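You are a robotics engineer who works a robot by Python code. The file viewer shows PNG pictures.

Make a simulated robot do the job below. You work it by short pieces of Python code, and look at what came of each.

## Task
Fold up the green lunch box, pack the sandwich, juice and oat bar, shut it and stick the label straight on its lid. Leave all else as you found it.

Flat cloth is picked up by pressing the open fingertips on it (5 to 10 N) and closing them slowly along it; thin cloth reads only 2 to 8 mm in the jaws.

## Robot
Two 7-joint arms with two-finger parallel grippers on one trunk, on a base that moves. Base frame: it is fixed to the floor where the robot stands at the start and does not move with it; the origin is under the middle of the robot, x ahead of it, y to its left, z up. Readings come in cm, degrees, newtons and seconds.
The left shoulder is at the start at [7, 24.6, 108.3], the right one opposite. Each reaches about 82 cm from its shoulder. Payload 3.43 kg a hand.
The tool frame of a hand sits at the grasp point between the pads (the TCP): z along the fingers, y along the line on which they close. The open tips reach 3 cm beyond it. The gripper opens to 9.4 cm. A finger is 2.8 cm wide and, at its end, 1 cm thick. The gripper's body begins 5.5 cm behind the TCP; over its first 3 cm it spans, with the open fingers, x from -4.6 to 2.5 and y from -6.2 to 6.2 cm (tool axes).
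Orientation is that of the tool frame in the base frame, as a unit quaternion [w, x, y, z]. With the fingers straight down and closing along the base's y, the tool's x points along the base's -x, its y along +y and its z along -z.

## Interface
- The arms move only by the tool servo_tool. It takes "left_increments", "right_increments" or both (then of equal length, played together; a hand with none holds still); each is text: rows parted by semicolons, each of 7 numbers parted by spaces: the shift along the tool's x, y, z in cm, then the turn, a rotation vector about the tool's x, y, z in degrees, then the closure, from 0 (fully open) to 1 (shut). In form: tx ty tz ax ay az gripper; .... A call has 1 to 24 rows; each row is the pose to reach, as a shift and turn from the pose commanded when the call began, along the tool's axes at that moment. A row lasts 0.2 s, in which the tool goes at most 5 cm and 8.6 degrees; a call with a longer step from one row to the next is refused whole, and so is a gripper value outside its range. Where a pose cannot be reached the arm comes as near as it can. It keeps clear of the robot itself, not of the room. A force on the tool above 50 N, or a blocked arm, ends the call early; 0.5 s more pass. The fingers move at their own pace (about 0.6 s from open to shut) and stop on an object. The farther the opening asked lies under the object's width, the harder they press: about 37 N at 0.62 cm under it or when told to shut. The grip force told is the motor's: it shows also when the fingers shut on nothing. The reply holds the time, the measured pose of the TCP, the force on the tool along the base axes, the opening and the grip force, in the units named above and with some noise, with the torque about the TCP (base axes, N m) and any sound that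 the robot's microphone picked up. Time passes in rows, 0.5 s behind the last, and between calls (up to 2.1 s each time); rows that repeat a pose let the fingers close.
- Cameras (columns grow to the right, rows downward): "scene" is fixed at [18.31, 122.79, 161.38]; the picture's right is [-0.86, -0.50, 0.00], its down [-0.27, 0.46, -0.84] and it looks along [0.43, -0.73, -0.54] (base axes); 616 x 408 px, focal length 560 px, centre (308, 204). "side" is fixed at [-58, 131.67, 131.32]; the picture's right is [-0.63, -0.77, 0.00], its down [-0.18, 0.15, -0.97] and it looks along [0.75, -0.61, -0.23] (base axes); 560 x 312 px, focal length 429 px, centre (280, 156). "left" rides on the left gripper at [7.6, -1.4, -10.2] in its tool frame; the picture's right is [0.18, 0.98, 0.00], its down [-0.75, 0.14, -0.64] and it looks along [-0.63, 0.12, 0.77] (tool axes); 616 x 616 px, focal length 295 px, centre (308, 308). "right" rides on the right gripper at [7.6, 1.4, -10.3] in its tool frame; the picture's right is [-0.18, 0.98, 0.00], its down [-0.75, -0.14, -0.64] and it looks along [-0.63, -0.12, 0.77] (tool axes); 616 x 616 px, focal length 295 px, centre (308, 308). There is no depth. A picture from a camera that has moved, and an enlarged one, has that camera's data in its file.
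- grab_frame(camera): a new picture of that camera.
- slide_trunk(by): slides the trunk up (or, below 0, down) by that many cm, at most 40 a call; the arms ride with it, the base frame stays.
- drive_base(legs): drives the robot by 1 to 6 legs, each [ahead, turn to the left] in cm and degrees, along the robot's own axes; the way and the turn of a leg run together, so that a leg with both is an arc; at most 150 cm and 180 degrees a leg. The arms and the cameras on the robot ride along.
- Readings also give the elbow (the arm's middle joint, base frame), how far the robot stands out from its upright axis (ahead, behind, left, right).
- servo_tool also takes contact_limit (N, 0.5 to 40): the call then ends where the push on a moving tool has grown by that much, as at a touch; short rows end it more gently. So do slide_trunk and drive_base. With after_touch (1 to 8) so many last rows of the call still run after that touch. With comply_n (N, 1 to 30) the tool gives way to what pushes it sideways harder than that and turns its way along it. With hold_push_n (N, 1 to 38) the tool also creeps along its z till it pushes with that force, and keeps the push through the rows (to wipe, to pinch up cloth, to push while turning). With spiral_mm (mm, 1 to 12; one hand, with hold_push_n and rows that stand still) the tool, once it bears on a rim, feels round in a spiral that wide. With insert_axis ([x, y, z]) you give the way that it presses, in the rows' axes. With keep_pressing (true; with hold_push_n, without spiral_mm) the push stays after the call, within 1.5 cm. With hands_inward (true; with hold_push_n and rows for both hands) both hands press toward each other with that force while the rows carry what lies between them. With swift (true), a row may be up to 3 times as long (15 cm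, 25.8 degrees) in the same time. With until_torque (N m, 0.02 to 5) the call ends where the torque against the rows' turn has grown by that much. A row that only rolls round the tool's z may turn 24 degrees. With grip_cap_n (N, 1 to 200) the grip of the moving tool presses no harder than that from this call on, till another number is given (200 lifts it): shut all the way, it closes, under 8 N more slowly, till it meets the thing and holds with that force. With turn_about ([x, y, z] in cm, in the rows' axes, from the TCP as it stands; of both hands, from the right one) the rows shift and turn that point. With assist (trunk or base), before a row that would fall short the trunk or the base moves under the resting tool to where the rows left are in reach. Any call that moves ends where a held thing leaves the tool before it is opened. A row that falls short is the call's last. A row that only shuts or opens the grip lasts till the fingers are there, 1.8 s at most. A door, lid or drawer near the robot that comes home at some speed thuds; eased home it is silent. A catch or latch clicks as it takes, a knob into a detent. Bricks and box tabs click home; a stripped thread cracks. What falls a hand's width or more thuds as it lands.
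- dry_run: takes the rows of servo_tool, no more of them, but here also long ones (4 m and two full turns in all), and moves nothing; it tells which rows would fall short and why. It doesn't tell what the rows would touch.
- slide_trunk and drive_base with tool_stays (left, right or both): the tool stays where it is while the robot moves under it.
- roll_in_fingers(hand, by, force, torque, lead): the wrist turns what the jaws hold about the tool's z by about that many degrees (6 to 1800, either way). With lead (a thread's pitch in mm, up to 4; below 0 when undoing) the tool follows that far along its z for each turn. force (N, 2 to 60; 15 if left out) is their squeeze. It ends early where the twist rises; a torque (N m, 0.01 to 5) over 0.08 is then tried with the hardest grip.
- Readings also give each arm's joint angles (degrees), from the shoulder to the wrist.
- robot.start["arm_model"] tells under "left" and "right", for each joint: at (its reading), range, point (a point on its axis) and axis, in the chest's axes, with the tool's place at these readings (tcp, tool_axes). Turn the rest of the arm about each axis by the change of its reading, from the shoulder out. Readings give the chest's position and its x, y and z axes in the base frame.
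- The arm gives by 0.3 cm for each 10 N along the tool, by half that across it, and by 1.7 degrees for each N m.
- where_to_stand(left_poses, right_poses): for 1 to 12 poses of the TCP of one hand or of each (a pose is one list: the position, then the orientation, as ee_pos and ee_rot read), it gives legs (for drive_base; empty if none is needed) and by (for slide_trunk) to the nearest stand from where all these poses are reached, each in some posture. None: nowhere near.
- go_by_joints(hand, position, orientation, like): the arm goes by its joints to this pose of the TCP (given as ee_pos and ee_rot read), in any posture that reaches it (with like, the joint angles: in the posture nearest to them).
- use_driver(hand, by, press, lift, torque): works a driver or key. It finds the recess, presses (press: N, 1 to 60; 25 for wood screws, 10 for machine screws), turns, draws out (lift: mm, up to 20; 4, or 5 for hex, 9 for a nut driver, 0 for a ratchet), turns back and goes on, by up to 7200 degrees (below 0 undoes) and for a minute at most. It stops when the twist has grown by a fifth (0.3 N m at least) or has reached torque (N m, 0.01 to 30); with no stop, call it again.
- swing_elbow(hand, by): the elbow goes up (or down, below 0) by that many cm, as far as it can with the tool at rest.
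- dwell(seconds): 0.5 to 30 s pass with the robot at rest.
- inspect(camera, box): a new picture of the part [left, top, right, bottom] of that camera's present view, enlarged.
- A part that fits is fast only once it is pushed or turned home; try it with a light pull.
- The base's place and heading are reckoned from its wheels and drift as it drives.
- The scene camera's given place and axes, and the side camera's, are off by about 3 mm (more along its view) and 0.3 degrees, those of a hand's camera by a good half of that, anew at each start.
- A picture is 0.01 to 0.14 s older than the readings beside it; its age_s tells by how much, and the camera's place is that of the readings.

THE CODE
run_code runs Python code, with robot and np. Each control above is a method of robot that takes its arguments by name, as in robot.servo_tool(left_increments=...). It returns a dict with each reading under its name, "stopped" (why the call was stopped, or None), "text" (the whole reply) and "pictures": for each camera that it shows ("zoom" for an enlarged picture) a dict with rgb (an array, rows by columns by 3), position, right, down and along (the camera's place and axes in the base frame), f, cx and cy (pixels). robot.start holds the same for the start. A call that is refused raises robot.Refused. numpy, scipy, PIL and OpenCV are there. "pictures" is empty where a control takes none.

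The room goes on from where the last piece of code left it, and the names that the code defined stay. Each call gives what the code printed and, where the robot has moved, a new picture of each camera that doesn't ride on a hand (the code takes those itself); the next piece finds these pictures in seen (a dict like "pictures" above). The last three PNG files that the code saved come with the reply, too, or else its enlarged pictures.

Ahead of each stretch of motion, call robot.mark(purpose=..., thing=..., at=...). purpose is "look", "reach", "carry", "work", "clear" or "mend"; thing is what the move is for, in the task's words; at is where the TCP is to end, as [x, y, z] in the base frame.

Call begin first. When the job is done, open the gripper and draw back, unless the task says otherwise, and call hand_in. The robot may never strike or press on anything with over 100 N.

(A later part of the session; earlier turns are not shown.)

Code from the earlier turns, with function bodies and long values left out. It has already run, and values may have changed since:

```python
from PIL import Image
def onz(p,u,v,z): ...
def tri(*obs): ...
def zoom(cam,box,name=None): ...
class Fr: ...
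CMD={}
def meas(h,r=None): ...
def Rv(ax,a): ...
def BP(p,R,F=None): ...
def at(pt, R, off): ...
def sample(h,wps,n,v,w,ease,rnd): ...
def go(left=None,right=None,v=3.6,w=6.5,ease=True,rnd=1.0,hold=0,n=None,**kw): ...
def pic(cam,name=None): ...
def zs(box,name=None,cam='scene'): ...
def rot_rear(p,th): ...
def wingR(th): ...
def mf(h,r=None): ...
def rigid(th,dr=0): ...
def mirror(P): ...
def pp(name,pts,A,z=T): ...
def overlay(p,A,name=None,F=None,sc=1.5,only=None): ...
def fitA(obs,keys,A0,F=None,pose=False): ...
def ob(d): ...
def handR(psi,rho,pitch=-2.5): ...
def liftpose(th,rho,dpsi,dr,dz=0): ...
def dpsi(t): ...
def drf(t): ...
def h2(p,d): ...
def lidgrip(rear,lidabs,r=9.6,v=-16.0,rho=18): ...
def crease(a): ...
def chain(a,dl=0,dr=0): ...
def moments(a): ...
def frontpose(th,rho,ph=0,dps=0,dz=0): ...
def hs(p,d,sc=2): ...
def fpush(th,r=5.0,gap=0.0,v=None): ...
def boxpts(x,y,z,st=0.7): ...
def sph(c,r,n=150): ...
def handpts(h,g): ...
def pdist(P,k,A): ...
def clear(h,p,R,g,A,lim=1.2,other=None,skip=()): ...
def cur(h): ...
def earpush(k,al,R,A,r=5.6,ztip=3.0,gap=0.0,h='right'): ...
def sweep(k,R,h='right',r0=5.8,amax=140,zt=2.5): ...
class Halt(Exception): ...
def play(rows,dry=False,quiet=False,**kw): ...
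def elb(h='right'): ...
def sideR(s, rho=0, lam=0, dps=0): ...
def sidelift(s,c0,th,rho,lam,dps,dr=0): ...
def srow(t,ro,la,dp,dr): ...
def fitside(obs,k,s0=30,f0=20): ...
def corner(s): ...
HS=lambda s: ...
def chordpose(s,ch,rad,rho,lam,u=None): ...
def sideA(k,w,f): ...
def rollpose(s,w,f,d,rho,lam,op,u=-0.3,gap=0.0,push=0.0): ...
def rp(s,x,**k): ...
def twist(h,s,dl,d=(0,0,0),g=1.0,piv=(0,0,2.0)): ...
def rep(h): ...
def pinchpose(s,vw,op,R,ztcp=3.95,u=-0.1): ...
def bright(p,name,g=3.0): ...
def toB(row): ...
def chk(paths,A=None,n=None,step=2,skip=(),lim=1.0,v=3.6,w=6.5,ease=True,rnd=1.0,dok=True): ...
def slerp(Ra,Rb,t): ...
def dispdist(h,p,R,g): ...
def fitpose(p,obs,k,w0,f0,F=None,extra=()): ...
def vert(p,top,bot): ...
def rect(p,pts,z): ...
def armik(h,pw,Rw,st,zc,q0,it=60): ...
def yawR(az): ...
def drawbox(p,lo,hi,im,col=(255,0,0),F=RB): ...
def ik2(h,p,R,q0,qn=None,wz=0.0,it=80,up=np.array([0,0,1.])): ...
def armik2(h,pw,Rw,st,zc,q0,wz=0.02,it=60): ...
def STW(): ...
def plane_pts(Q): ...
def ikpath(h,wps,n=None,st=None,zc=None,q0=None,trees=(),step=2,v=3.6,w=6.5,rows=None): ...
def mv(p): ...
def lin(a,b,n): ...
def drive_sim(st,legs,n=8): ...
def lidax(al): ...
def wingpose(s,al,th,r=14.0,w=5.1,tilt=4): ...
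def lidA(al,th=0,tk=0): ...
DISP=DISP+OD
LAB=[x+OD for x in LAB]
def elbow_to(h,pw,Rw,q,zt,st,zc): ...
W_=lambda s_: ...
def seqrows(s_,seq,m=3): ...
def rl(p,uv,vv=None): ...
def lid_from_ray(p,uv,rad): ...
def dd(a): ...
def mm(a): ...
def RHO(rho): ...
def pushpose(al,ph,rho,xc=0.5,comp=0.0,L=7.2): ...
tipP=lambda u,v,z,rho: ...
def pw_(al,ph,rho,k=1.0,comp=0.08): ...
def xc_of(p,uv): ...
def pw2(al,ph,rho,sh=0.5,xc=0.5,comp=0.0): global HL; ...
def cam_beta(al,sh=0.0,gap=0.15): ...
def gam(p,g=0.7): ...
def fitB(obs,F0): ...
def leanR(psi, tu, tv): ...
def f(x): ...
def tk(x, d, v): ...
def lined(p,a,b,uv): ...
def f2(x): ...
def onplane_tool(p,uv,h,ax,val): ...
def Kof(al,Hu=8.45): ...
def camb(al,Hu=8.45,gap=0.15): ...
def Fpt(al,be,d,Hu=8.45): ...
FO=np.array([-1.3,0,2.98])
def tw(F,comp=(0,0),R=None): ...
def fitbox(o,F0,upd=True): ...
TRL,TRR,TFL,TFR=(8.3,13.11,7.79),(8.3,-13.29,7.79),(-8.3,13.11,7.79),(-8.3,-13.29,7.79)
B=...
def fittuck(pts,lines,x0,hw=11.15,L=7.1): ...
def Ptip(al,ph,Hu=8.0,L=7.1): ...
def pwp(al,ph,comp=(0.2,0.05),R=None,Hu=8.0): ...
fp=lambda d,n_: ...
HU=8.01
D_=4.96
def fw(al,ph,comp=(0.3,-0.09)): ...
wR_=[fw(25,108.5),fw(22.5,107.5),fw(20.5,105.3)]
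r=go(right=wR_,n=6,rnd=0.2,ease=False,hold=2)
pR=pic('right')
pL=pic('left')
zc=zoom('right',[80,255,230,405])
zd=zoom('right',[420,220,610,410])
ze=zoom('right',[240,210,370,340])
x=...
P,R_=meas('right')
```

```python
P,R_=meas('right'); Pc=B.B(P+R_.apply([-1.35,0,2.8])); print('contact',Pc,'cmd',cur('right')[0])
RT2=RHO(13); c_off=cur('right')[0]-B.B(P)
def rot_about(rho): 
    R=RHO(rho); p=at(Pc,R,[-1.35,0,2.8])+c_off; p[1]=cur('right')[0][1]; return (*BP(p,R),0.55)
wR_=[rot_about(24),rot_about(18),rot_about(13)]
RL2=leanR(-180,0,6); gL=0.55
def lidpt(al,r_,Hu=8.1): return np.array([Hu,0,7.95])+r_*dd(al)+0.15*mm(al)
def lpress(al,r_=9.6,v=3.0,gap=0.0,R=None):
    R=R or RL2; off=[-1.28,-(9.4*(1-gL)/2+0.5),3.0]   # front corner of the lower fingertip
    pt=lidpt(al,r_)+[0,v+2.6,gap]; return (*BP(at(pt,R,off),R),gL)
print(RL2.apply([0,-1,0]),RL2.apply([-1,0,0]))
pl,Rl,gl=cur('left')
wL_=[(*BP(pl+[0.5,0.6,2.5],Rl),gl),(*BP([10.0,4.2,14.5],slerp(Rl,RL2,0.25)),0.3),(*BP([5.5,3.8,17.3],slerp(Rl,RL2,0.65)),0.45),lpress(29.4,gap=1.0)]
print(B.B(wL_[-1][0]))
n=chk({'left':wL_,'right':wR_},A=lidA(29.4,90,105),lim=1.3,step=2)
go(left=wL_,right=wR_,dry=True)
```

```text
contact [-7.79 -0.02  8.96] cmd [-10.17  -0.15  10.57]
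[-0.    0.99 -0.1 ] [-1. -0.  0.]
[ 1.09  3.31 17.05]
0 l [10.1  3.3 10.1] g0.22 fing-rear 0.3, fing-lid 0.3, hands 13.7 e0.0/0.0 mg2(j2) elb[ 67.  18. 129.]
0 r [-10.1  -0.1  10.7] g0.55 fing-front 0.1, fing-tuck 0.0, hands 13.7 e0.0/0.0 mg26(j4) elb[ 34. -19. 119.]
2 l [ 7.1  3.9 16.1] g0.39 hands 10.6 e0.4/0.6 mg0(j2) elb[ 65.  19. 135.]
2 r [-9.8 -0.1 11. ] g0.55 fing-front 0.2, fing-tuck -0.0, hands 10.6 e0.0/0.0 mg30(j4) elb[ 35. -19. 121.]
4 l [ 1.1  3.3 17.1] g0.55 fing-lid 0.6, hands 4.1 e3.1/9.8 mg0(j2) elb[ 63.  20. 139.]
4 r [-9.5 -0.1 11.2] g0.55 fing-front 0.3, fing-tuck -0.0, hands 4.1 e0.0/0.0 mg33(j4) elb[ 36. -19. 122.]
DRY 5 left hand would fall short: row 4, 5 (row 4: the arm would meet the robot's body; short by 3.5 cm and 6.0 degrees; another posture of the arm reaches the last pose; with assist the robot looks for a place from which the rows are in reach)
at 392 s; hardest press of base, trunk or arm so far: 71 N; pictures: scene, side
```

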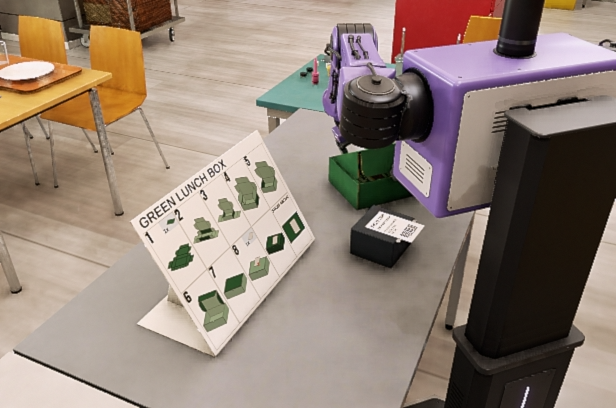

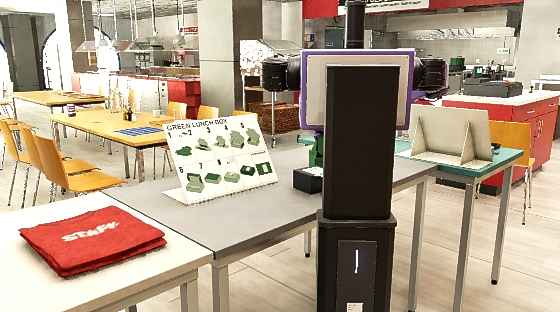

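```python
RL2=leanR(-180,3,25); gL=0.6
def lpress(al,r_=9.6,v=6.0,gap=0.0,R=None):
    R=R or RL2; off=[-1.25,-(9.4*(1-gL)/2+0.8),2.95]
    pt=lidpt(al,r_)+[0,v,gap]; return (*BP(at(pt,R,off),R),gL)
wL_=[(*BP(pl+[0.6,0.9,2.5],Rl),gl),(*BP([10.0,5.2,14.5],slerp(Rl,RL2,0.25)),0.3),(*BP([5.5,5.2,17.8],slerp(Rl,RL2,0.65)),0.5),lpress(29.4,gap=0.9)]
print(B.B(wL_[-1][0]))
n=chk({'left':wL_,'right':wR_},A=lidA(29.4,90,105),lim=1.3,step=1,n=8)
go(left=wL_,right=wR_,n=8,dry=True)
go(left=wL_+[lpress(20),lpress(10),lpress(0)],dry=True)
```

```text
[ 0.86  4.82 17.56]
0 l [10.1  3.2  9. ] g0.22 fing-rear 0.1, fing-lid 0.1, hands 13.7 e0.0/0.0 mg2(j2) elb[ 68.  18. 128.]
0 r [-10.1  -0.1  10.6] g0.55 fing-front 0.1, fing-tuck 0.0, hands 13.7 e0.0/0.0 mg26(j4) elb[ 34. -19. 119.]
1 l [10.1  3.9 11. ] g0.24 fing-rear 0.5, fing-lid 0.5, hands 13.8 e0.0/0.0 mg2(j2) elb[ 67.  19. 129.]
1 r [-10.1  -0.1  10.7] g0.55 fing-front 0.1, fing-tuck 0.0, hands 13.8 e0.0/0.0 mg26(j4) elb[ 34. -19. 119.]
2 l [ 9.7  4.6 13.1] g0.28 fing-rear 0.5, fing-lid 0.5, hands 13.3 e0.0/0.0 mg2(j2) elb[ 67.  19. 131.]
2 r [-10.   -0.1  10.8] g0.55 fing-front 0.1, fing-tuck 0.0, hands 13.3 e0.0/0.0 mg27(j4) elb[ 34. -20. 120.]
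3 l [ 8.5  5.  15.2] g0.35 hands 12.3 e0.0/0.0 mg3(j2) elb[ 67.  20. 134.]
3 r [-9.9 -0.1 10.9] g0.55 fing-front 0.2, fing-tuck 0.0, hands 12.3 e0.0/0.0 mg29(j4) elb[ 35. -19. 120.]
4 l [ 6.6  5.2 16.6] g0.45 hands 10.7 e0.0/0.0 mg4(j2) elb[ 66.  20. 136.]
4 r [-9.8 -0.1 11. ] g0.55 fing-front 0.2, fing-tuck -0.0, hands 10.7 e0.0/0.0 mg30(j4) elb[ 35. -19. 121.]
5 l [ 4.4  5.1 17.4] g0.52 hands 8.7 e0.0/0.0 mg4(j2) elb[ 66.  21. 138.]
5 r [-9.7 -0.1 11.1] g0.55 fing-front 0.3, fing-tuck -0.0, hands 8.7 e0.0/0.0 mg31(j4) elb[ 35. -19. 122.]
6 l [ 2.4  4.9 17.6] g0.57 fing-lid 1.2, hands 6.8 e0.0/0.0 mg5(j2) elb[ 65.  22. 139.]
6 r [-9.6 -0.1 11.2] g0.55 fing-front 0.3, fing-tuck -0.0, hands 6.8 e0.0/0.0 mg32(j4) elb[ 36. -19. 122.]
7 l [ 0.9  4.8 17.6] g0.60 fing-lid 0.4, hands 5.3 e0.0/0.0 mg6(j2) elb[ 65.  22. 140.]
7 r [-9.5 -0.1 11.2] g0.55 fing-front 0.3, fing-tuck -0.0, hands 5.3 e0.0/0.0 mg33(j4) elb[ 36. -19. 123.]
DRY 8 every row is in reach
DRY 7 every row is in reach
at 392 s; hardest press of base, trunk or arm so far: 71 N; pictures: scene, side
```

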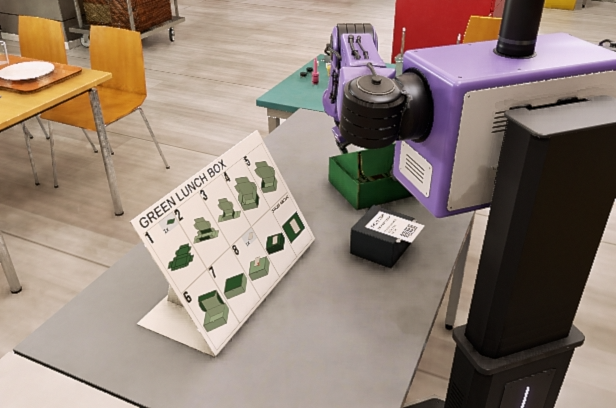

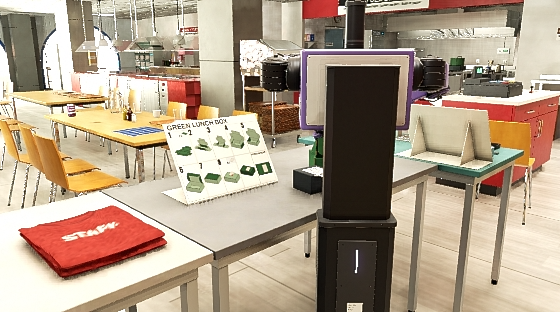

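```python
wL_[0]=(*BP(pl+[1.0,0.9,2.3],Rl),gl); wL_[1]=(*BP([10.7,5.2,14.8],slerp(Rl,RL2,0.25)),0.3)
robot.mark(purpose='reach',thing='green lunch box (lid, to press it shut)',at=wL_[-1][0].round(1).tolist())
r=go(left=wL_,right=wR_,n=10,hold=2)
print(mf('right'),mf('left'))
pR=pic('right'); pL=pic('left')
Image.fromarray(np.hstack([gam(pL),gam(pR)])).save('o.png')
z1=zs([320,115,420,215],'z1.png')
```

```text
L box [ 1.05  4.81 17.65] z [ 0.05 -0.42 -0.9 ] y [-0.03 -0.91  0.42] F [3.01 0.44 2.  ] open 3.8 gf 0.1 err [ 0.19 -0.01  0.09] q [ 129.  -14.   12.   92. -145.   36.  -25.]
R box [-9.8   0.1  11.19] z [ 0.22  0.   -0.98] y [0. 1. 0.] F [-2.32 -0.19 -1.3 ] open 4.16 gf 0.1 err [-0.26  0.25 -0.06] q [ 84.  27.  71. 111. -93. -84. 110.]
  >> left_mean force: [2.58, -1.02, 1.62]
  >> right_mean force: [-2.91, 0.47, -1.85]
[-2.64 -1.32 -1.85] [2.69 0.68 1.62]
at 395 s; hardest press of base, trunk or arm so far: 71 N; pictures: scene, side, o.png, z1.png
```

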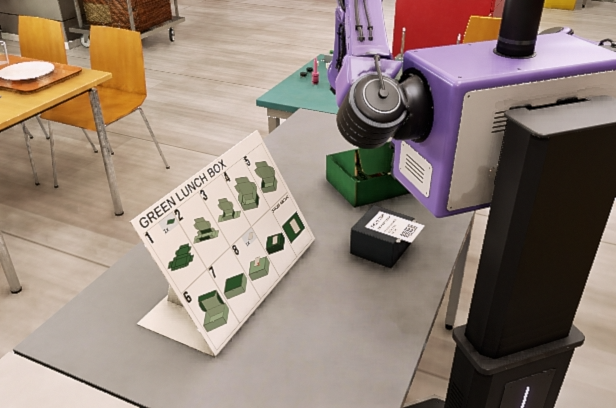

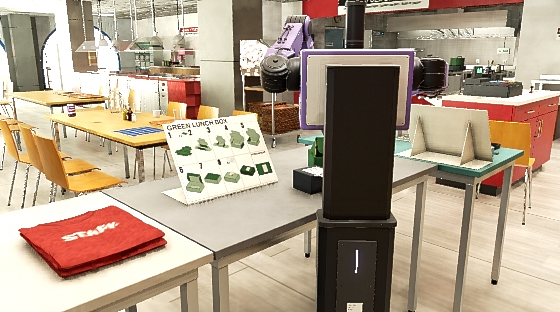

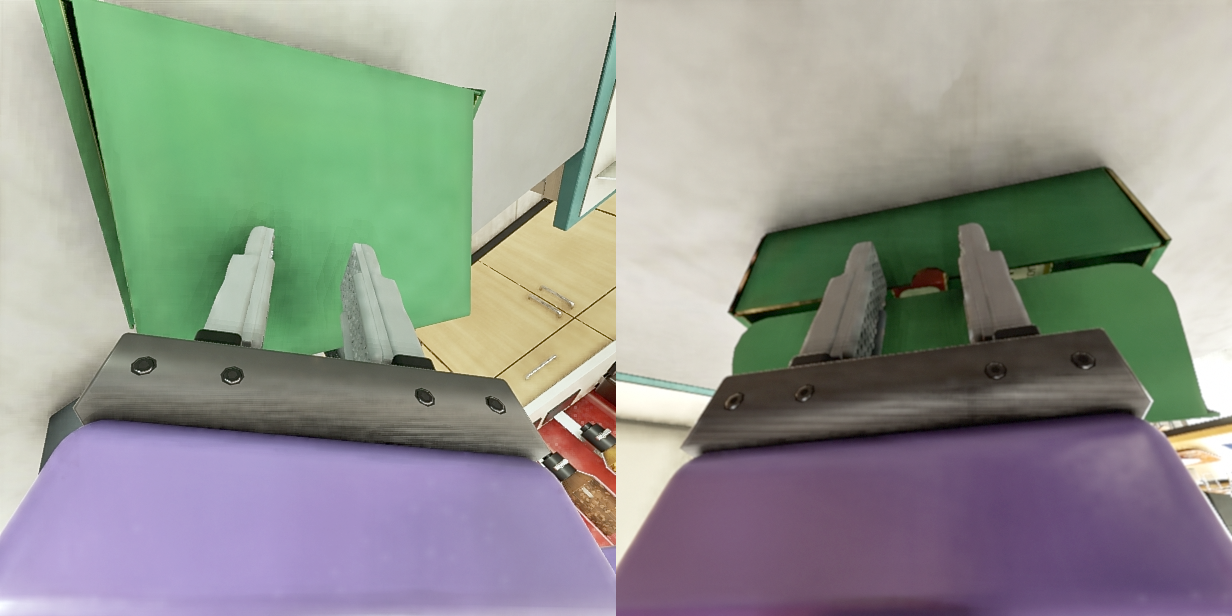

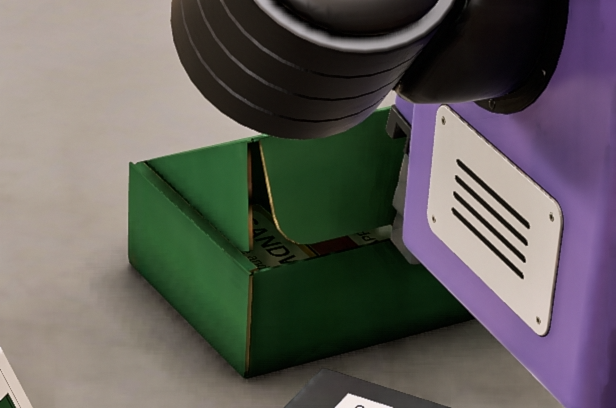

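```python
zc=zoom('right',[90,215,260,385]); zd=zoom('right',[420,150,610,430]); ze=zoom('right',[240,220,370,350])
Image.fromarray(np.hstack([gam(zc),gam(ze)])).save('b.png'); Image.fromarray(gam(zd)).save('c.png')
zb=zoom('left',[430,60,530,160]); za=zoom('left',[80,270,180,370])
Image.fromarray(np.hstack([gam(za),gam(zb)])).save('a.png')
print(zd['rgb'].shape)
```

```text
(616, 616, 3)
at 395 s; hardest press of base, trunk or arm so far: 71 N; pictures: b.png, c.png, a.png
```

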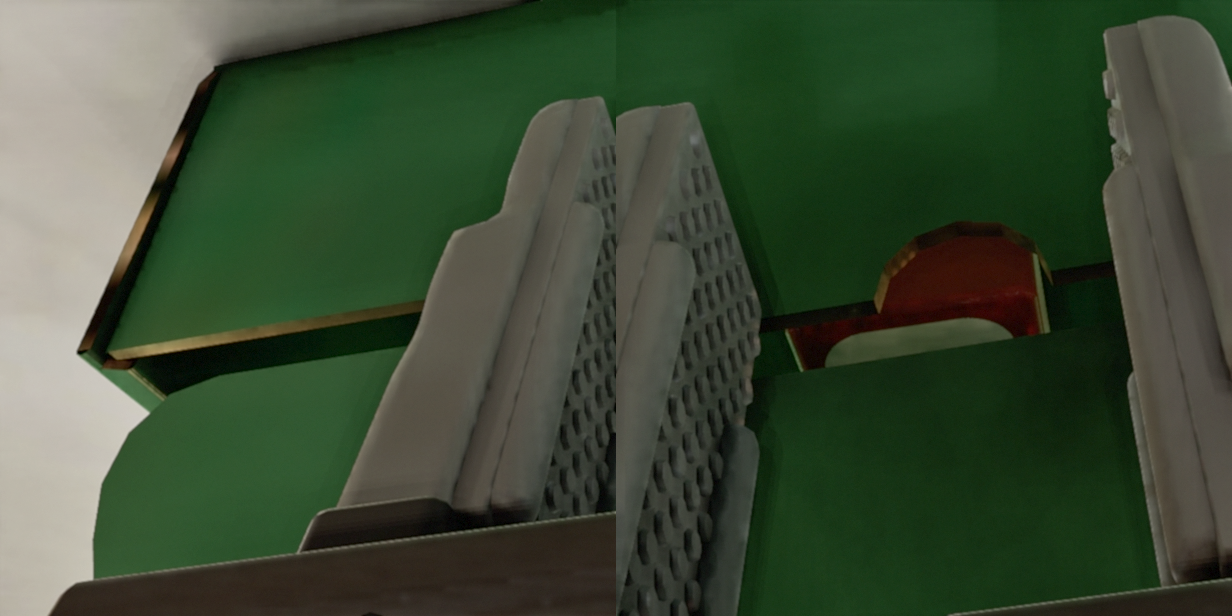

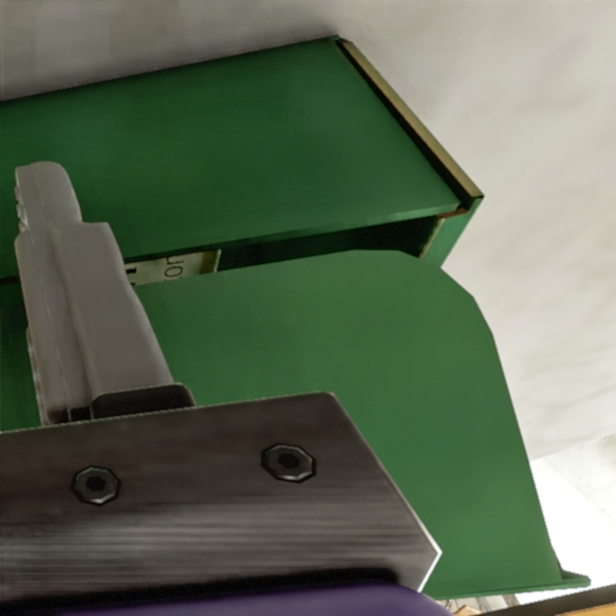

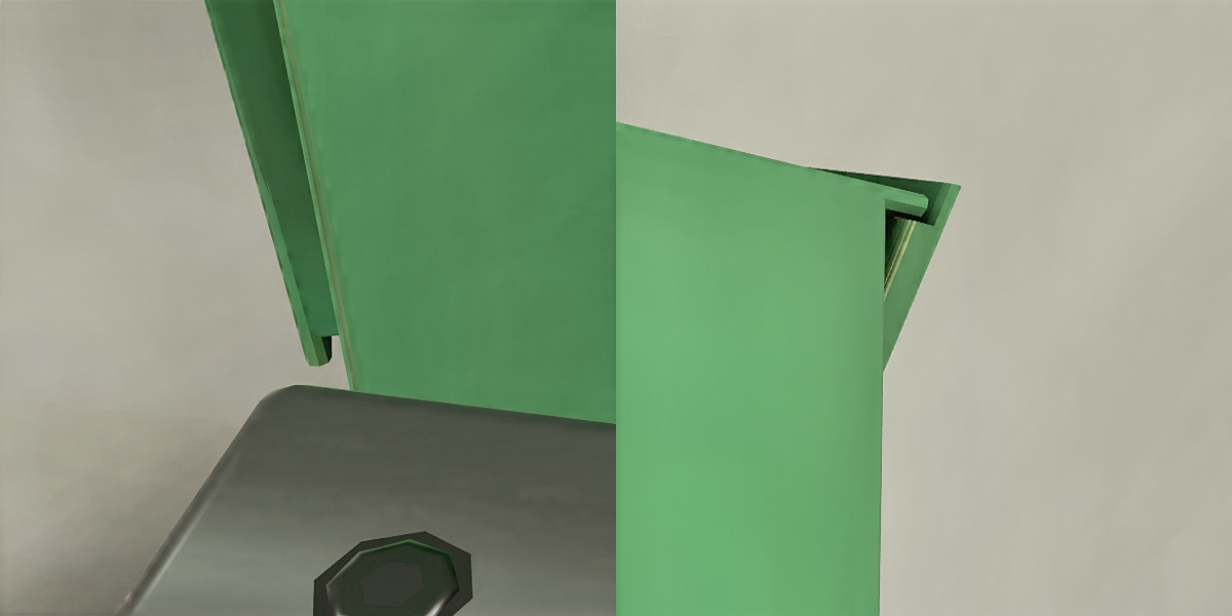

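```python
B1=B
B=fitbox([(zd,TFL,(484,197)),(zc,TFR,(78,353)),(zc,(-8.4,-12.8,0),(216,66)),(zd,(-8.4,12.8,0),(337,36)),(zb,TRR,(345,186)),(za,TFL,(307,365))],B)
x=fittuck([(zd,1,(563,580))],[(zc,-1,(93,545)),(zc,-1,(95,578)),(zd,1,(493,335)),(zc,0,(218,376)),(zc,0,(403,347)),(zd,0,(355,251)),(zd,0,(140,287)),(ze,0,(145,379)),(ze,0,(500,325))],[-6,16,70])
print('alpha',np.degrees(np.arcsin((x[1]-7.95)/16.3)),'Hu',x[0]+np.sqrt(16.3**2-(x[1]-7.95)**2))
print('tip edge on side plane',onplane_tool(ze,(300,355),'right',0,-1.42),onplane_tool(ze,(300,355),'right',0,-1.2))
P,R_=meas('right'); print('F',B.B(P+R_.apply(FO)),'N',B.B(P+R_.apply([1.3,0,3])))
for p,uv in[(zc,(120,360)),(zc,(420,311)),(ze,(150,332)),(ze,(490,276))]: print(uv,B.B(onz(p,*uv,87.8)).round(2))
P,R_=meas('left'); c_=B.B(P+R_.apply([-1.25,-2.7,2.95])); print('left tip',c_, 'r',np.hypot(c_[0]-8.1,c_[2]-7.95),'ang',np.degrees(np.arctan2(c_[2]-7.95,8.1-c_[0])))
print('rear top R',B.B(onz(zb,311,197,87.9)))
print(cur('right')[0],B.B(meas('right')[0]),cur('left')[0],B.B(meas('left')[0]))
```

```text
shift [1.26 0.05 0.  ] yaw 1.61 res [ 14.   -7.1   4.4   7.1  11.3   4.6   9.1  -9.6  -1.3   7.9  13.9 -18. ]
uK,zK,beta,v0 [-5.97 15.99 61.84 -0.22] [-0.2  1.3 -0.8  0.5 -0.  -5.5 -3.6  3.8  3.9 -1.   4.2]
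-1.3 d 8.05 n -0.72
-0.92 d 8.30 n -0.44
0.92 d 9.50 n 0.95
tip [-9.45  0.    9.8 ]
alpha 29.55004411191633 Hu 8.21225592598692
tip edge on side plane [-1.42 -0.81  1.88] [-1.2  -0.76  1.59]
F [-9.13  0.31  8.57] N [-11.66   0.38   7.98]
(120, 360) [ -8.15 -12.65   7.8 ]
(420, 311) [-8.08 -6.91  7.8 ]
(150, 332) [-8.03 -2.68  7.8 ]
(490, 276) [-7.99  1.66  7.8 ]
left tip [-1.08  5.99 13.77] r 10.872261090916243 ang 32.36707759592853
rear top R [  8.21 -12.62   7.9 ]
[-10.81   0.11  11.25] [-11.06   0.36  11.19] [-0.27  4.78 17.56] [-0.08  4.77 17.65]
at 395 s; hardest press of base, trunk or arm so far: 71 N; pictures: none, as the robot has not moved
```

```python
VR=0.1
def fcmd(u,z,rho): 
    R=RHO(rho); p=at([u,0,z],R,FO); p[1]=VR; return (*BP(p,R),0.55)
wR_=[fcmd(-8.1,8.55,9),fcmd(-7.25,8.5,6)]
print(clear('right',*toB(wR_[-1]),lidA(30,90,107),other=cur('left')))
robot.mark(purpose='work',thing='green lunch box (tuck the flap behind the front wall)',at=wR_[-1][0].round(1).tolist())
go(right=wR_,n=5,dry=True)
r=go(right=wR_,n=5,hold=2,rnd=0.2)
print(mf('right'),mf('left'))
pR=pic('right'); pL=pic('left')
Image.fromarray(np.hstack([gam(pL),gam(pR)])).save('o.png')
z1=zs([310,115,410,215],'z1.png')
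```

```text
fing-front 0.3, fing-tuck -0.1, hands 2.4
DRY 5 every row is in reach
R box [-9.22  0.36 11.47] z [ 0.1  -0.   -0.99] y [0. 1. 0.] F [-3.21 -0.97 -2.1 ] open 4.19 gf 0.1 err [-0.37  0.26  0.14] q [ 84.  26.  74. 103. -82. -85. 100.]
  >> left_mean force: [2.07, -1.53, 2.7]
  >> right_mean force: [-2.34, 1.26, -2.83]
[-2.64 -0.27 -2.83] [ 2.57 -0.11  2.7 ]
at 396 s; hardest press of base, trunk or arm so far: 71 N; pictures: scene, side, o.png, z1.png
```

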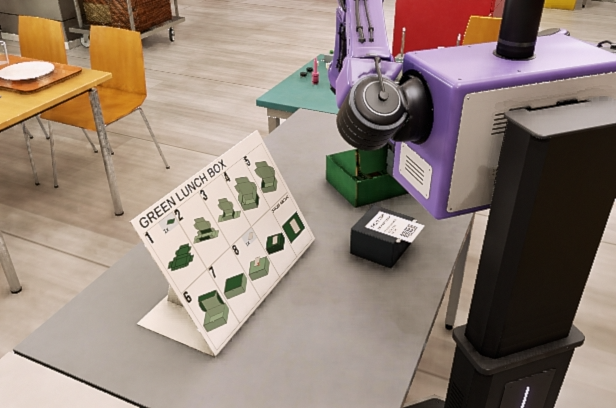

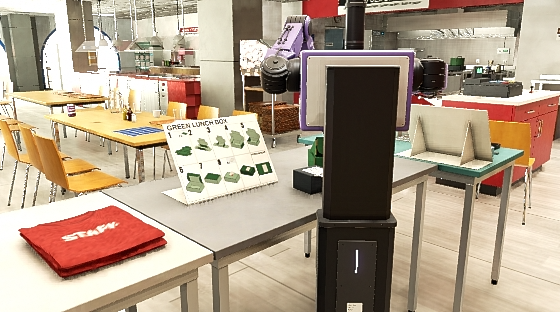

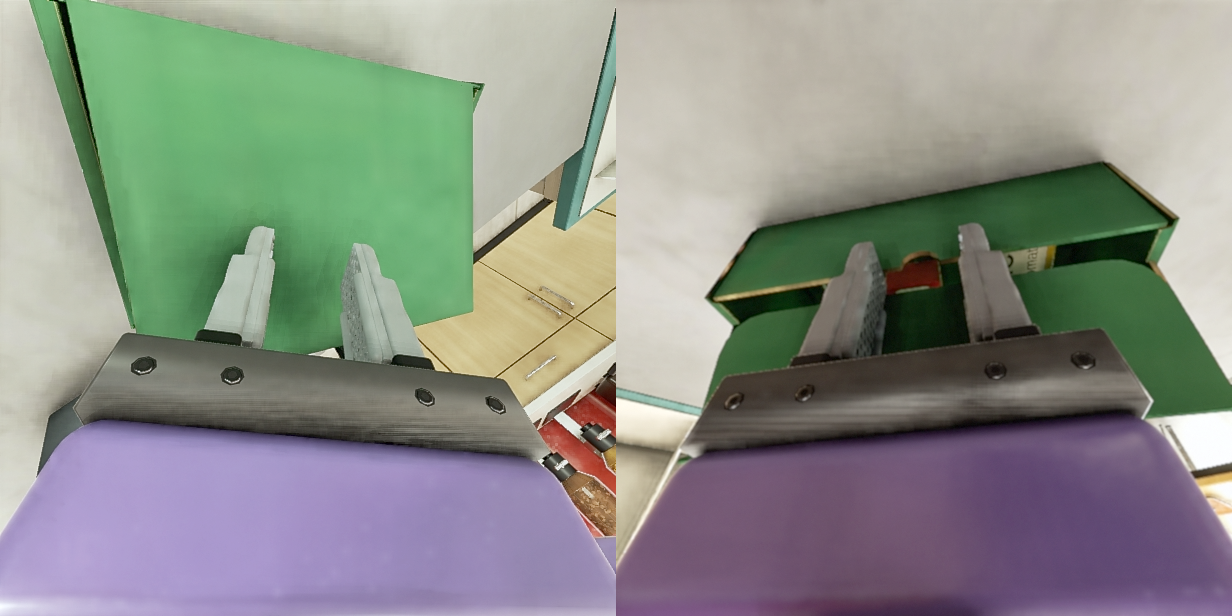

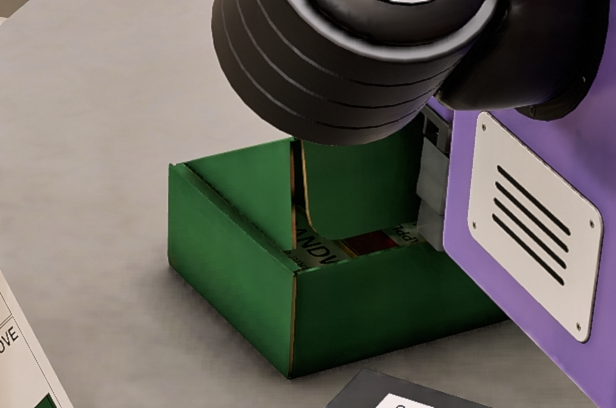

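```python
zc=zoom('right',[70,200,250,380]); zd=zoom('right',[400,150,600,350]); ze=zoom('right',[240,210,370,340])
Image.fromarray(np.hstack([gam(zc),gam(zd),gam(ze,0.55)])).save('b.png')
```

```text
at 396 s; hardest press of base, trunk or arm so far: 71 N; pictures: b.png
```

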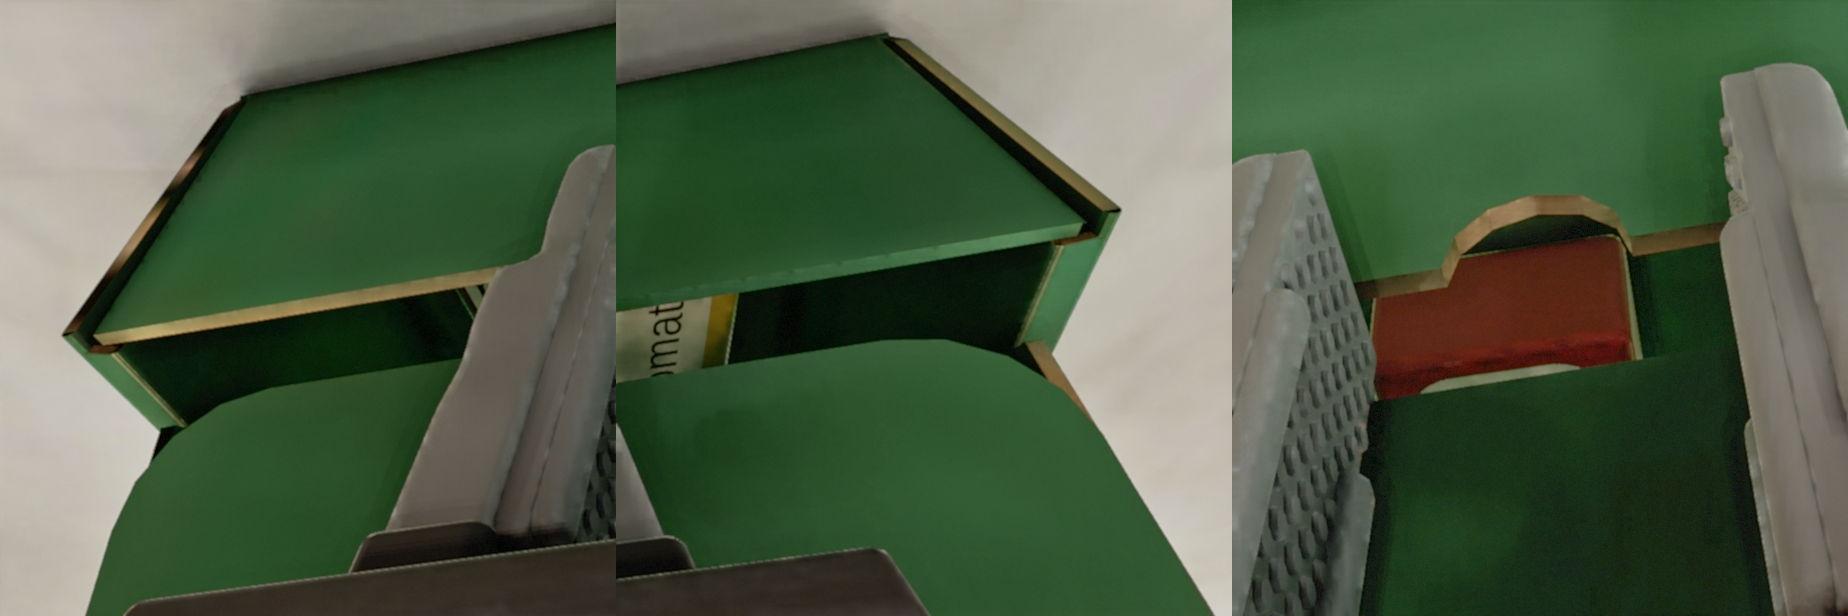

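```python
G=fitbox([(zd,TFL,(505,210)),(zc,TFR,(62,334)),(zc,(-8.4,-12.8,0),(244,97)),(zd,(-8.4,12.8,0),(270,34))],B)
pc=onplane_tool(ze,(300,376),'right',0,-1.42); P,R_=meas('right'); print(pc,'tip',B.B(P+R_.apply(pc)),'F',B.B(P+R_.apply(FO)))
for p,uv in[(zc,(102,345)),(zc,(490,281)),(ze,(130,300)),(ze,(480,243)),(zd,(10,308)),(zd,(465,235))]: print(uv,B.B(onz(p,*uv,87.8)).round(2),B.B(onz(p,*uv,87.65)).round(2))
x=fittuck([],[(zc,-1,(110,536)),(zc,-1,(87,612)),(zd,1,(488,434)),(zd,1,(595,612)),(zc,0,(270,389)),(zc,0,(460,359)),(zd,0,(270,340)),(zd,0,(5,381)),(ze,0,(150,400)),(ze,0,(490,344))],[-6,16,76])
P,R_=meas('left'); c_=B.B(P+R_.apply([-1.25,-2.7,2.95])); print('left tip',c_,cur('left')[0],B.B(P))
```

```text
shift [ 0.14 -0.16  0.  ] yaw 0.22 res [  9.1   6.3 -11.   11.3  -2.4   1.8   4.2  -1.3]
[-1.42 -0.67  2.51] tip [-7.56 -0.31  9.12] F [-7.63  0.36  8.64]
(102, 345) [ -7.95 -12.61   7.8 ] [ -7.83 -12.78   7.65]
(490, 281) [-7.97 -5.44  7.8 ] [-7.85 -5.52  7.65]
(130, 300) [-7.96 -2.25  7.8 ] [-7.85 -2.3   7.65]
(480, 243) [-7.96  1.86  7.8 ] [-7.85  1.86  7.65]
(10, 308) [-8.04  5.12  7.8 ] [-7.93  5.16  7.65]
(465, 235) [-8.01 12.27  7.8 ] [-7.9  12.39  7.65]
uK,zK,beta,v0 [-5.76 16.   76.28 -0.12] [-0.3  0.3 -0.1  0.1  2.3  1.6 -1.4 -1.2  1.4 -2.2]
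-1.3 d 7.62 n 0.06
-0.92 d 7.74 n 0.42
0.92 d 8.36 n 2.15
tip [-7.59 -0.    9.14]
left tip [-1.08  6.04 13.84] [-0.27  4.78 17.56] [-0.08  4.8  17.71]
at 396 s; hardest press of base, trunk or arm so far: 71 N; pictures: none, as the robot has not moved
```

```python
Hh=np.array([8.3,0,7.95]); pl,Rl,gl=cur('left'); cL=pl+Rl.apply([-1.25,-2.7,2.95])
def larc(da,extra=0.0):
    rel=Rv([0,1,0],-da).apply(cL-Hh); c2=Hh+rel; a=29.7-da
    return (*BP(pl+(c2-cL)-extra*mm(a),Rl),gl)
print([B.B(larc(d_)[0]).round(2) for d_ in(0,5,11,29.7)])
wL_=[larc(1.5,0.05),larc(6,0.15),larc(11,0.2)]
rowsL=[(CMD['left'][0],CMD['left'][1],gl)]+sample('left',wL_,8,3.6,6.5,False,0.1)
rowsR=sample('right',[fcmd(-6.8,8.5,6)],3,3.6,6.5,False,0.1); rowsR+=[rowsR[-1]]*6
rowsL+=[rowsL[-1]]*2; rowsR+=[rowsR[-1]]*2
robot.mark(purpose='work',thing='green lunch box (press the lid shut)',at=wL_[-1][0].round(1).tolist())
r=play({'left':rowsL,'right':rowsR},contact_limit=16)
print(mf('right'),mf('left'))
pR=pic('right'); pL=pic('left')
Image.fromarray(np.hstack([gam(pL),gam(pR)])).save('o.png')
z1=zs([310,115,410,215],'z1.png')
```

```text
[array([-0.27,  4.78, 17.56]), array([-0.73,  4.78, 16.7 ]), array([-1.19,  4.78, 15.63]), array([-1.85,  4.78, 12.06])]
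L box [-1.23  4.86 15.45] z [ 0.03 -0.42 -0.9 ] y [-0.05 -0.9   0.42] F [-0.22 -0.03  1.  ] open 3.82 gf 0.1 err [0.02 0.08 0.01] q [ 127.  -13.   13.   93. -144.   32.  -25.]
R box [-8.67  0.36 11.46] z [ 0.11  0.   -0.99] y [0. 1. 0.] F [-0.45  0.3  -0.6 ] open 4.19 gf 0.1 err [-0.26  0.26  0.13] q [ 84.  25.  74. 102. -82. -84.  99.]
  >> left_mean force: [-0.27, -0.68, 1.26]
  >> right_mean force: [-0.69, 0.62, -0.04]
[-0.92  0.13 -0.04] [ 0.16 -0.71  1.26]
at 398 s; hardest press of base, trunk or arm so far: 71 N; pictures: scene, side, o.png, z1.png
```

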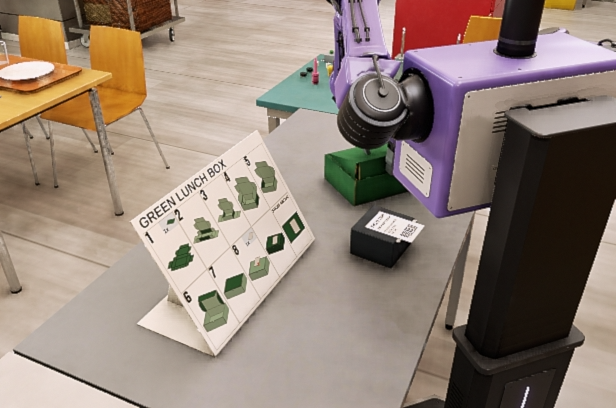

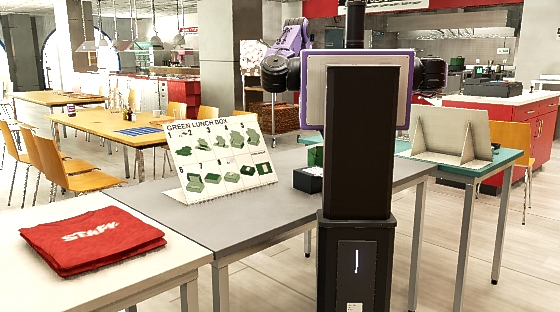

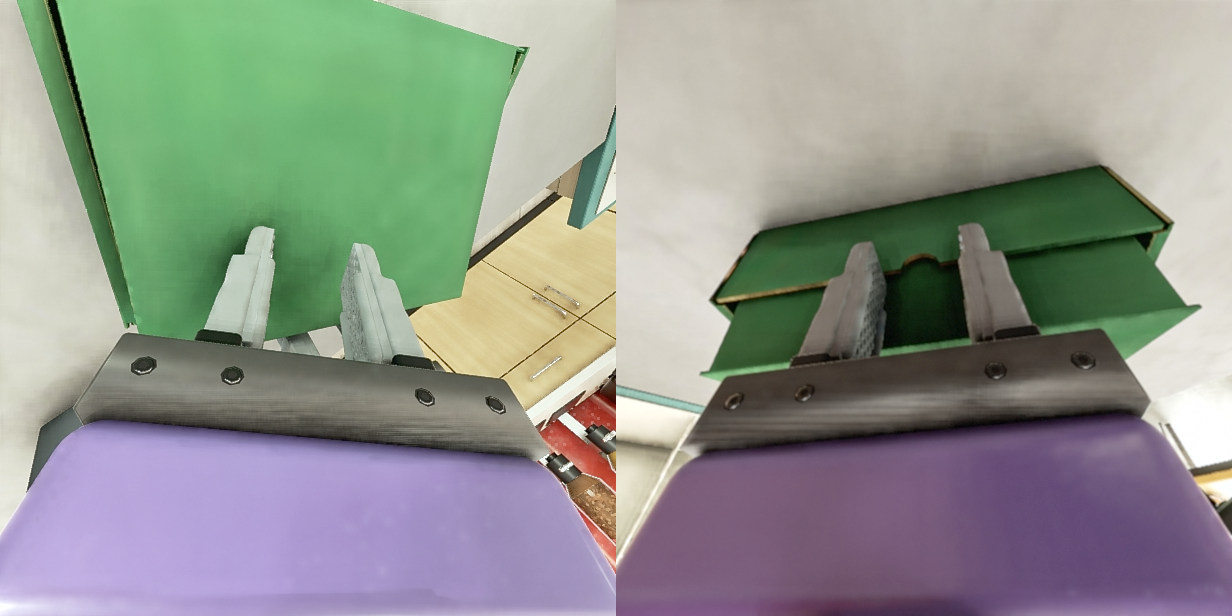

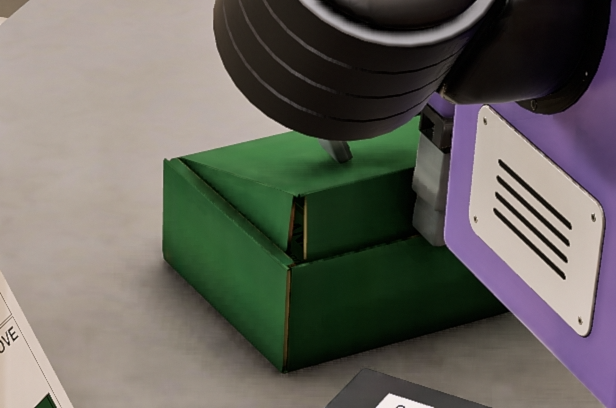

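```python
pl,Rl,gl=cur('left'); cL=pl+Rl.apply([-1.25,-2.7,2.95]); print(cL)
Hh=np.array([9.0,0,7.95]); rel=cL-Hh; a0=np.degrees(np.arctan2(rel[2],-rel[0])); rr=np.hypot(rel[0],rel[2]); print(a0,rr)
def lto(a): 
    c2=Hh+rr*dd(a)+[0,rel[1],0]; return (*BP(pl+(c2-cL),Rl),gl)
aend=np.degrees(np.arcsin((8.15-7.95)/rr))
wL_=[lto(a0-5),lto(a0-11),lto(aend)]
pr,Rr,gr=cur('right')
wR_=[(*BP(pr+[-1.6,0,0.8],RHO(9)),0.55),(*BP(pr+[-4.5,-0.5,4.5],RHO(20)),0.55)]
robot.mark(purpose='work',thing='green lunch box (press the lid shut)',at=wL_[-1][0].round(1).tolist())
r=go(left=wL_,right=wR_,n=10,hold=2,contact_limit=11,rnd=0.5)
print(mf('right'),mf('left'))
pR=pic('right'); pL=pic('left')
Image.fromarray(np.hstack([gam(pL),gam(pR)])).save('o.png')
z1=zs([310,125,410,215],'z1.png')
```

```text
[-2.26  6.01 11.56]
17.77693754716715 11.82955251173216
L box [-1.77  4.78 12.13] z [ 0.03 -0.42 -0.91] y [-0.05 -0.91  0.42] F [-0.08 -0.06  2.7 ] open 3.82 gf 0.0 err [ 0.05 -0.01  0.11] q [ 122.  -12.   14.   92. -143.   28.  -27.]
R box [-13.05  -0.27  15.89] z [ 0.35  0.   -0.94] y [0. 1. 0.] F [-0.81  0.66 -0.7 ] open 4.19 gf 0.0 err [-0.14  0.13  0.06] q [ 90.  32.  71. 124. -96. -89. 119.]
  >> left_mean force: [0.56, -0.74, 2.42]
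  >> right_mean force: [0.03, 0.07, 0.25]
[-0.01  0.07  0.25] [ 0.88 -0.3   2.42]
at 402 s; hardest press of base, trunk or arm so far: 71 N; pictures: scene, side, o.png, z1.png
```

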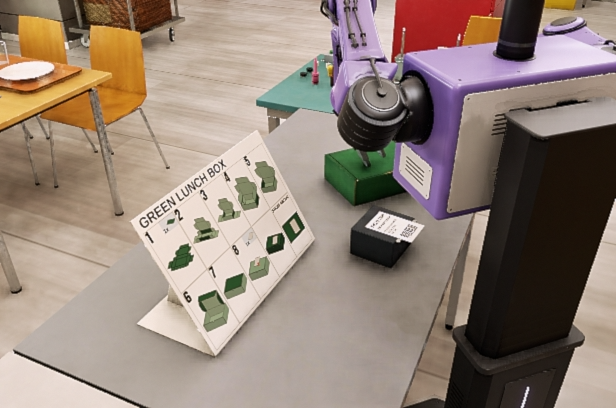

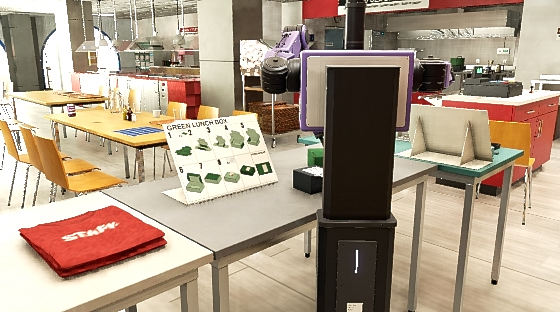

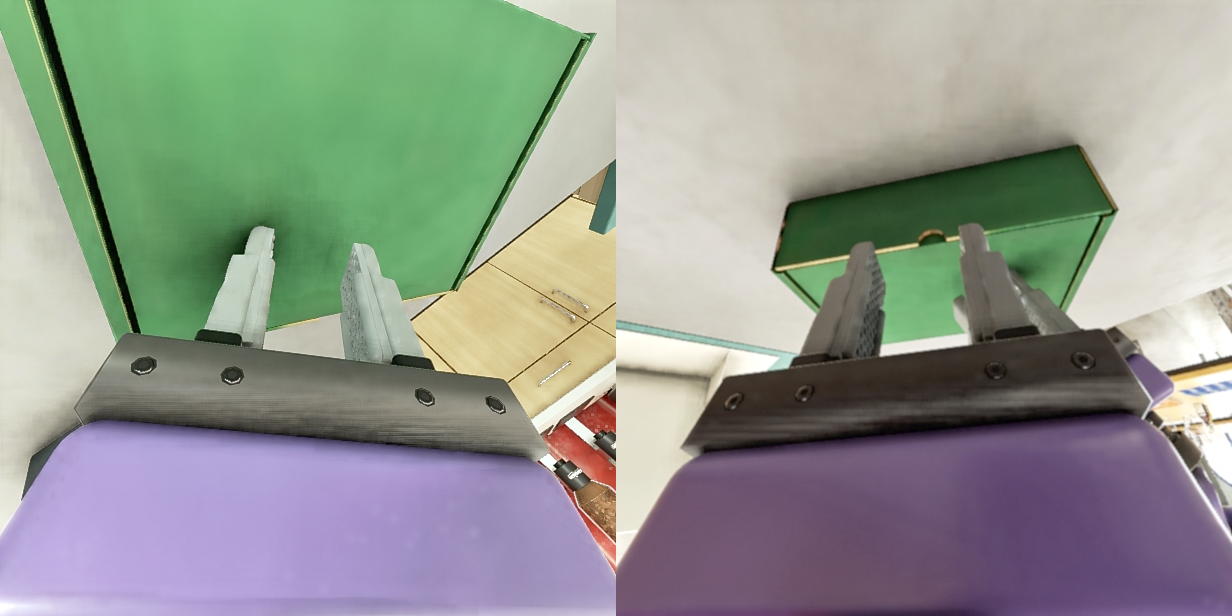

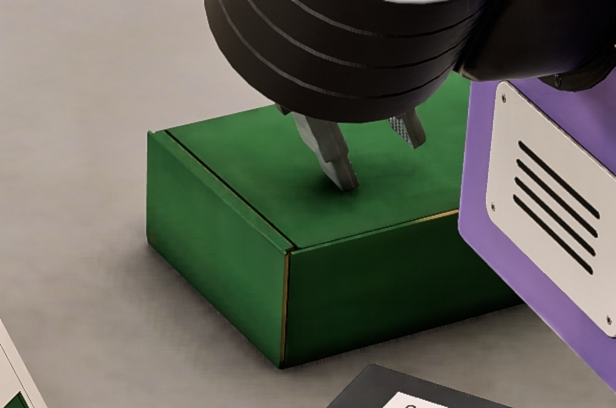

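```python
zc=zoom('right',[140,190,250,300]); zd=zoom('right',[420,135,530,245]); zb=zoom('left',[530,5,616,91]); za=zoom('left',[410,240,496,326])
Image.fromarray(np.hstack([gam(zc),gam(zd)])).save('b.png'); Image.fromarray(np.hstack([gam(za),gam(zb)])).save('a.png')
z2=zs([345,195,435,275],'z2.png')
```

```text
at 402 s; hardest press of base, trunk or arm so far: 71 N; pictures: b.png, a.png, z2.png
```

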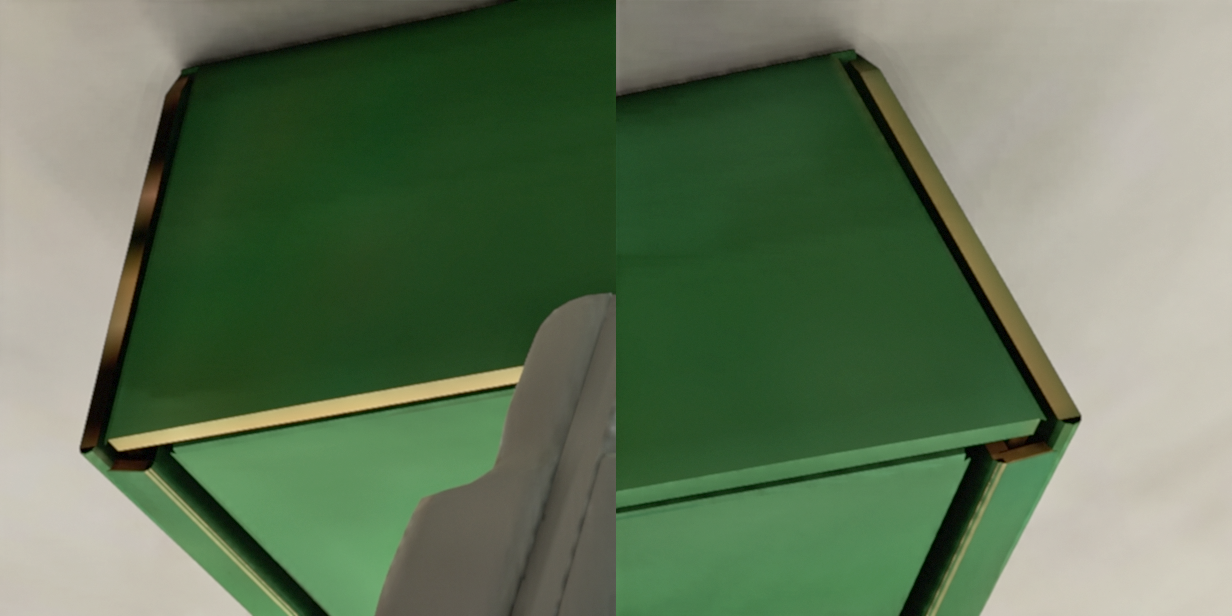

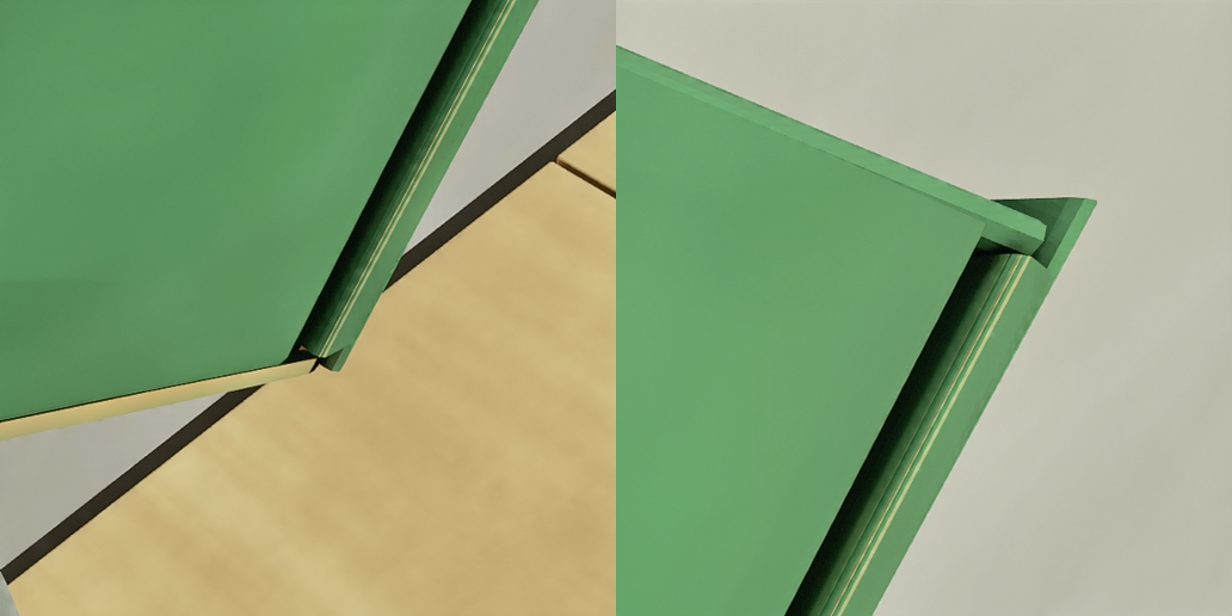

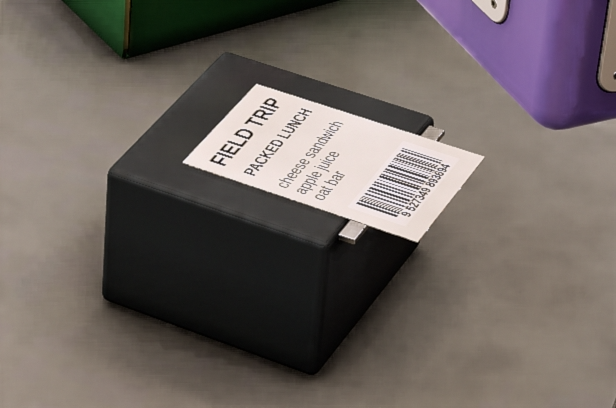

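```python
B=fitbox([(zd,TFL,(466,419)),(zc,TFR,(80,451)),(zc,(-8.4,-12.8,0),(182,69)),(zd,(-8.4,12.8,0),(238,50)),(zb,TRR,(481,201)),(za,TFR,(340,370))],B)
print(B.x,B.y,B.a)
for nm,p,uv in [('lid FR',zc,(172,452)),('lid FL',zd,(352,458)),('lid FR (left cam)',za,(286,361)),('lid RR',zb,(368,222))]:
    print(nm,B.B(onz(p,*uv,88.0)).round(2))
X,e=tri((zc,172,452),(za,286,361)); print('lid front right corner',B.B(X),e)
zz=zoom('scene',[255,195,320,270],'z1.png')
print(LAB, DISP)
```

```text
shift [1.16 0.03 0.  ] yaw 0.07 res [ 15.5   1.6   4.2   2.1  16.4  -1.5  10.7  -0.7   4.9  25.9  32.6 -42. ]
72.41341106088925 -8.047796846422793 -34.04543506886091
lid FR [ -8.24 -11.94   8.  ]
lid FL [-8.26 11.53  8.  ]
lid FR (left cam) [ -8.35 -11.55   8.  ]
lid RR [  8.05 -11.46   8.  ]
lid front right corner [ -8.4  -11.76   8.02] [0.12631611449188057, 0.12631611449187496]
[array([61.84, 24.84, 87.61]), array([61.71, 17.04, 87.52]), array([50.15, 17.54, 87.6 ]), array([50.43, 24.99, 87.49])] [[64.49 27.2  87.5 ]
 [64.21 15.38 87.5 ]
 [53.32 15.74 87.5 ]
 [53.61 27.15 87.5 ]]
at 402 s; hardest press of base, trunk or arm so far: 71 N; pictures: z1.png
```

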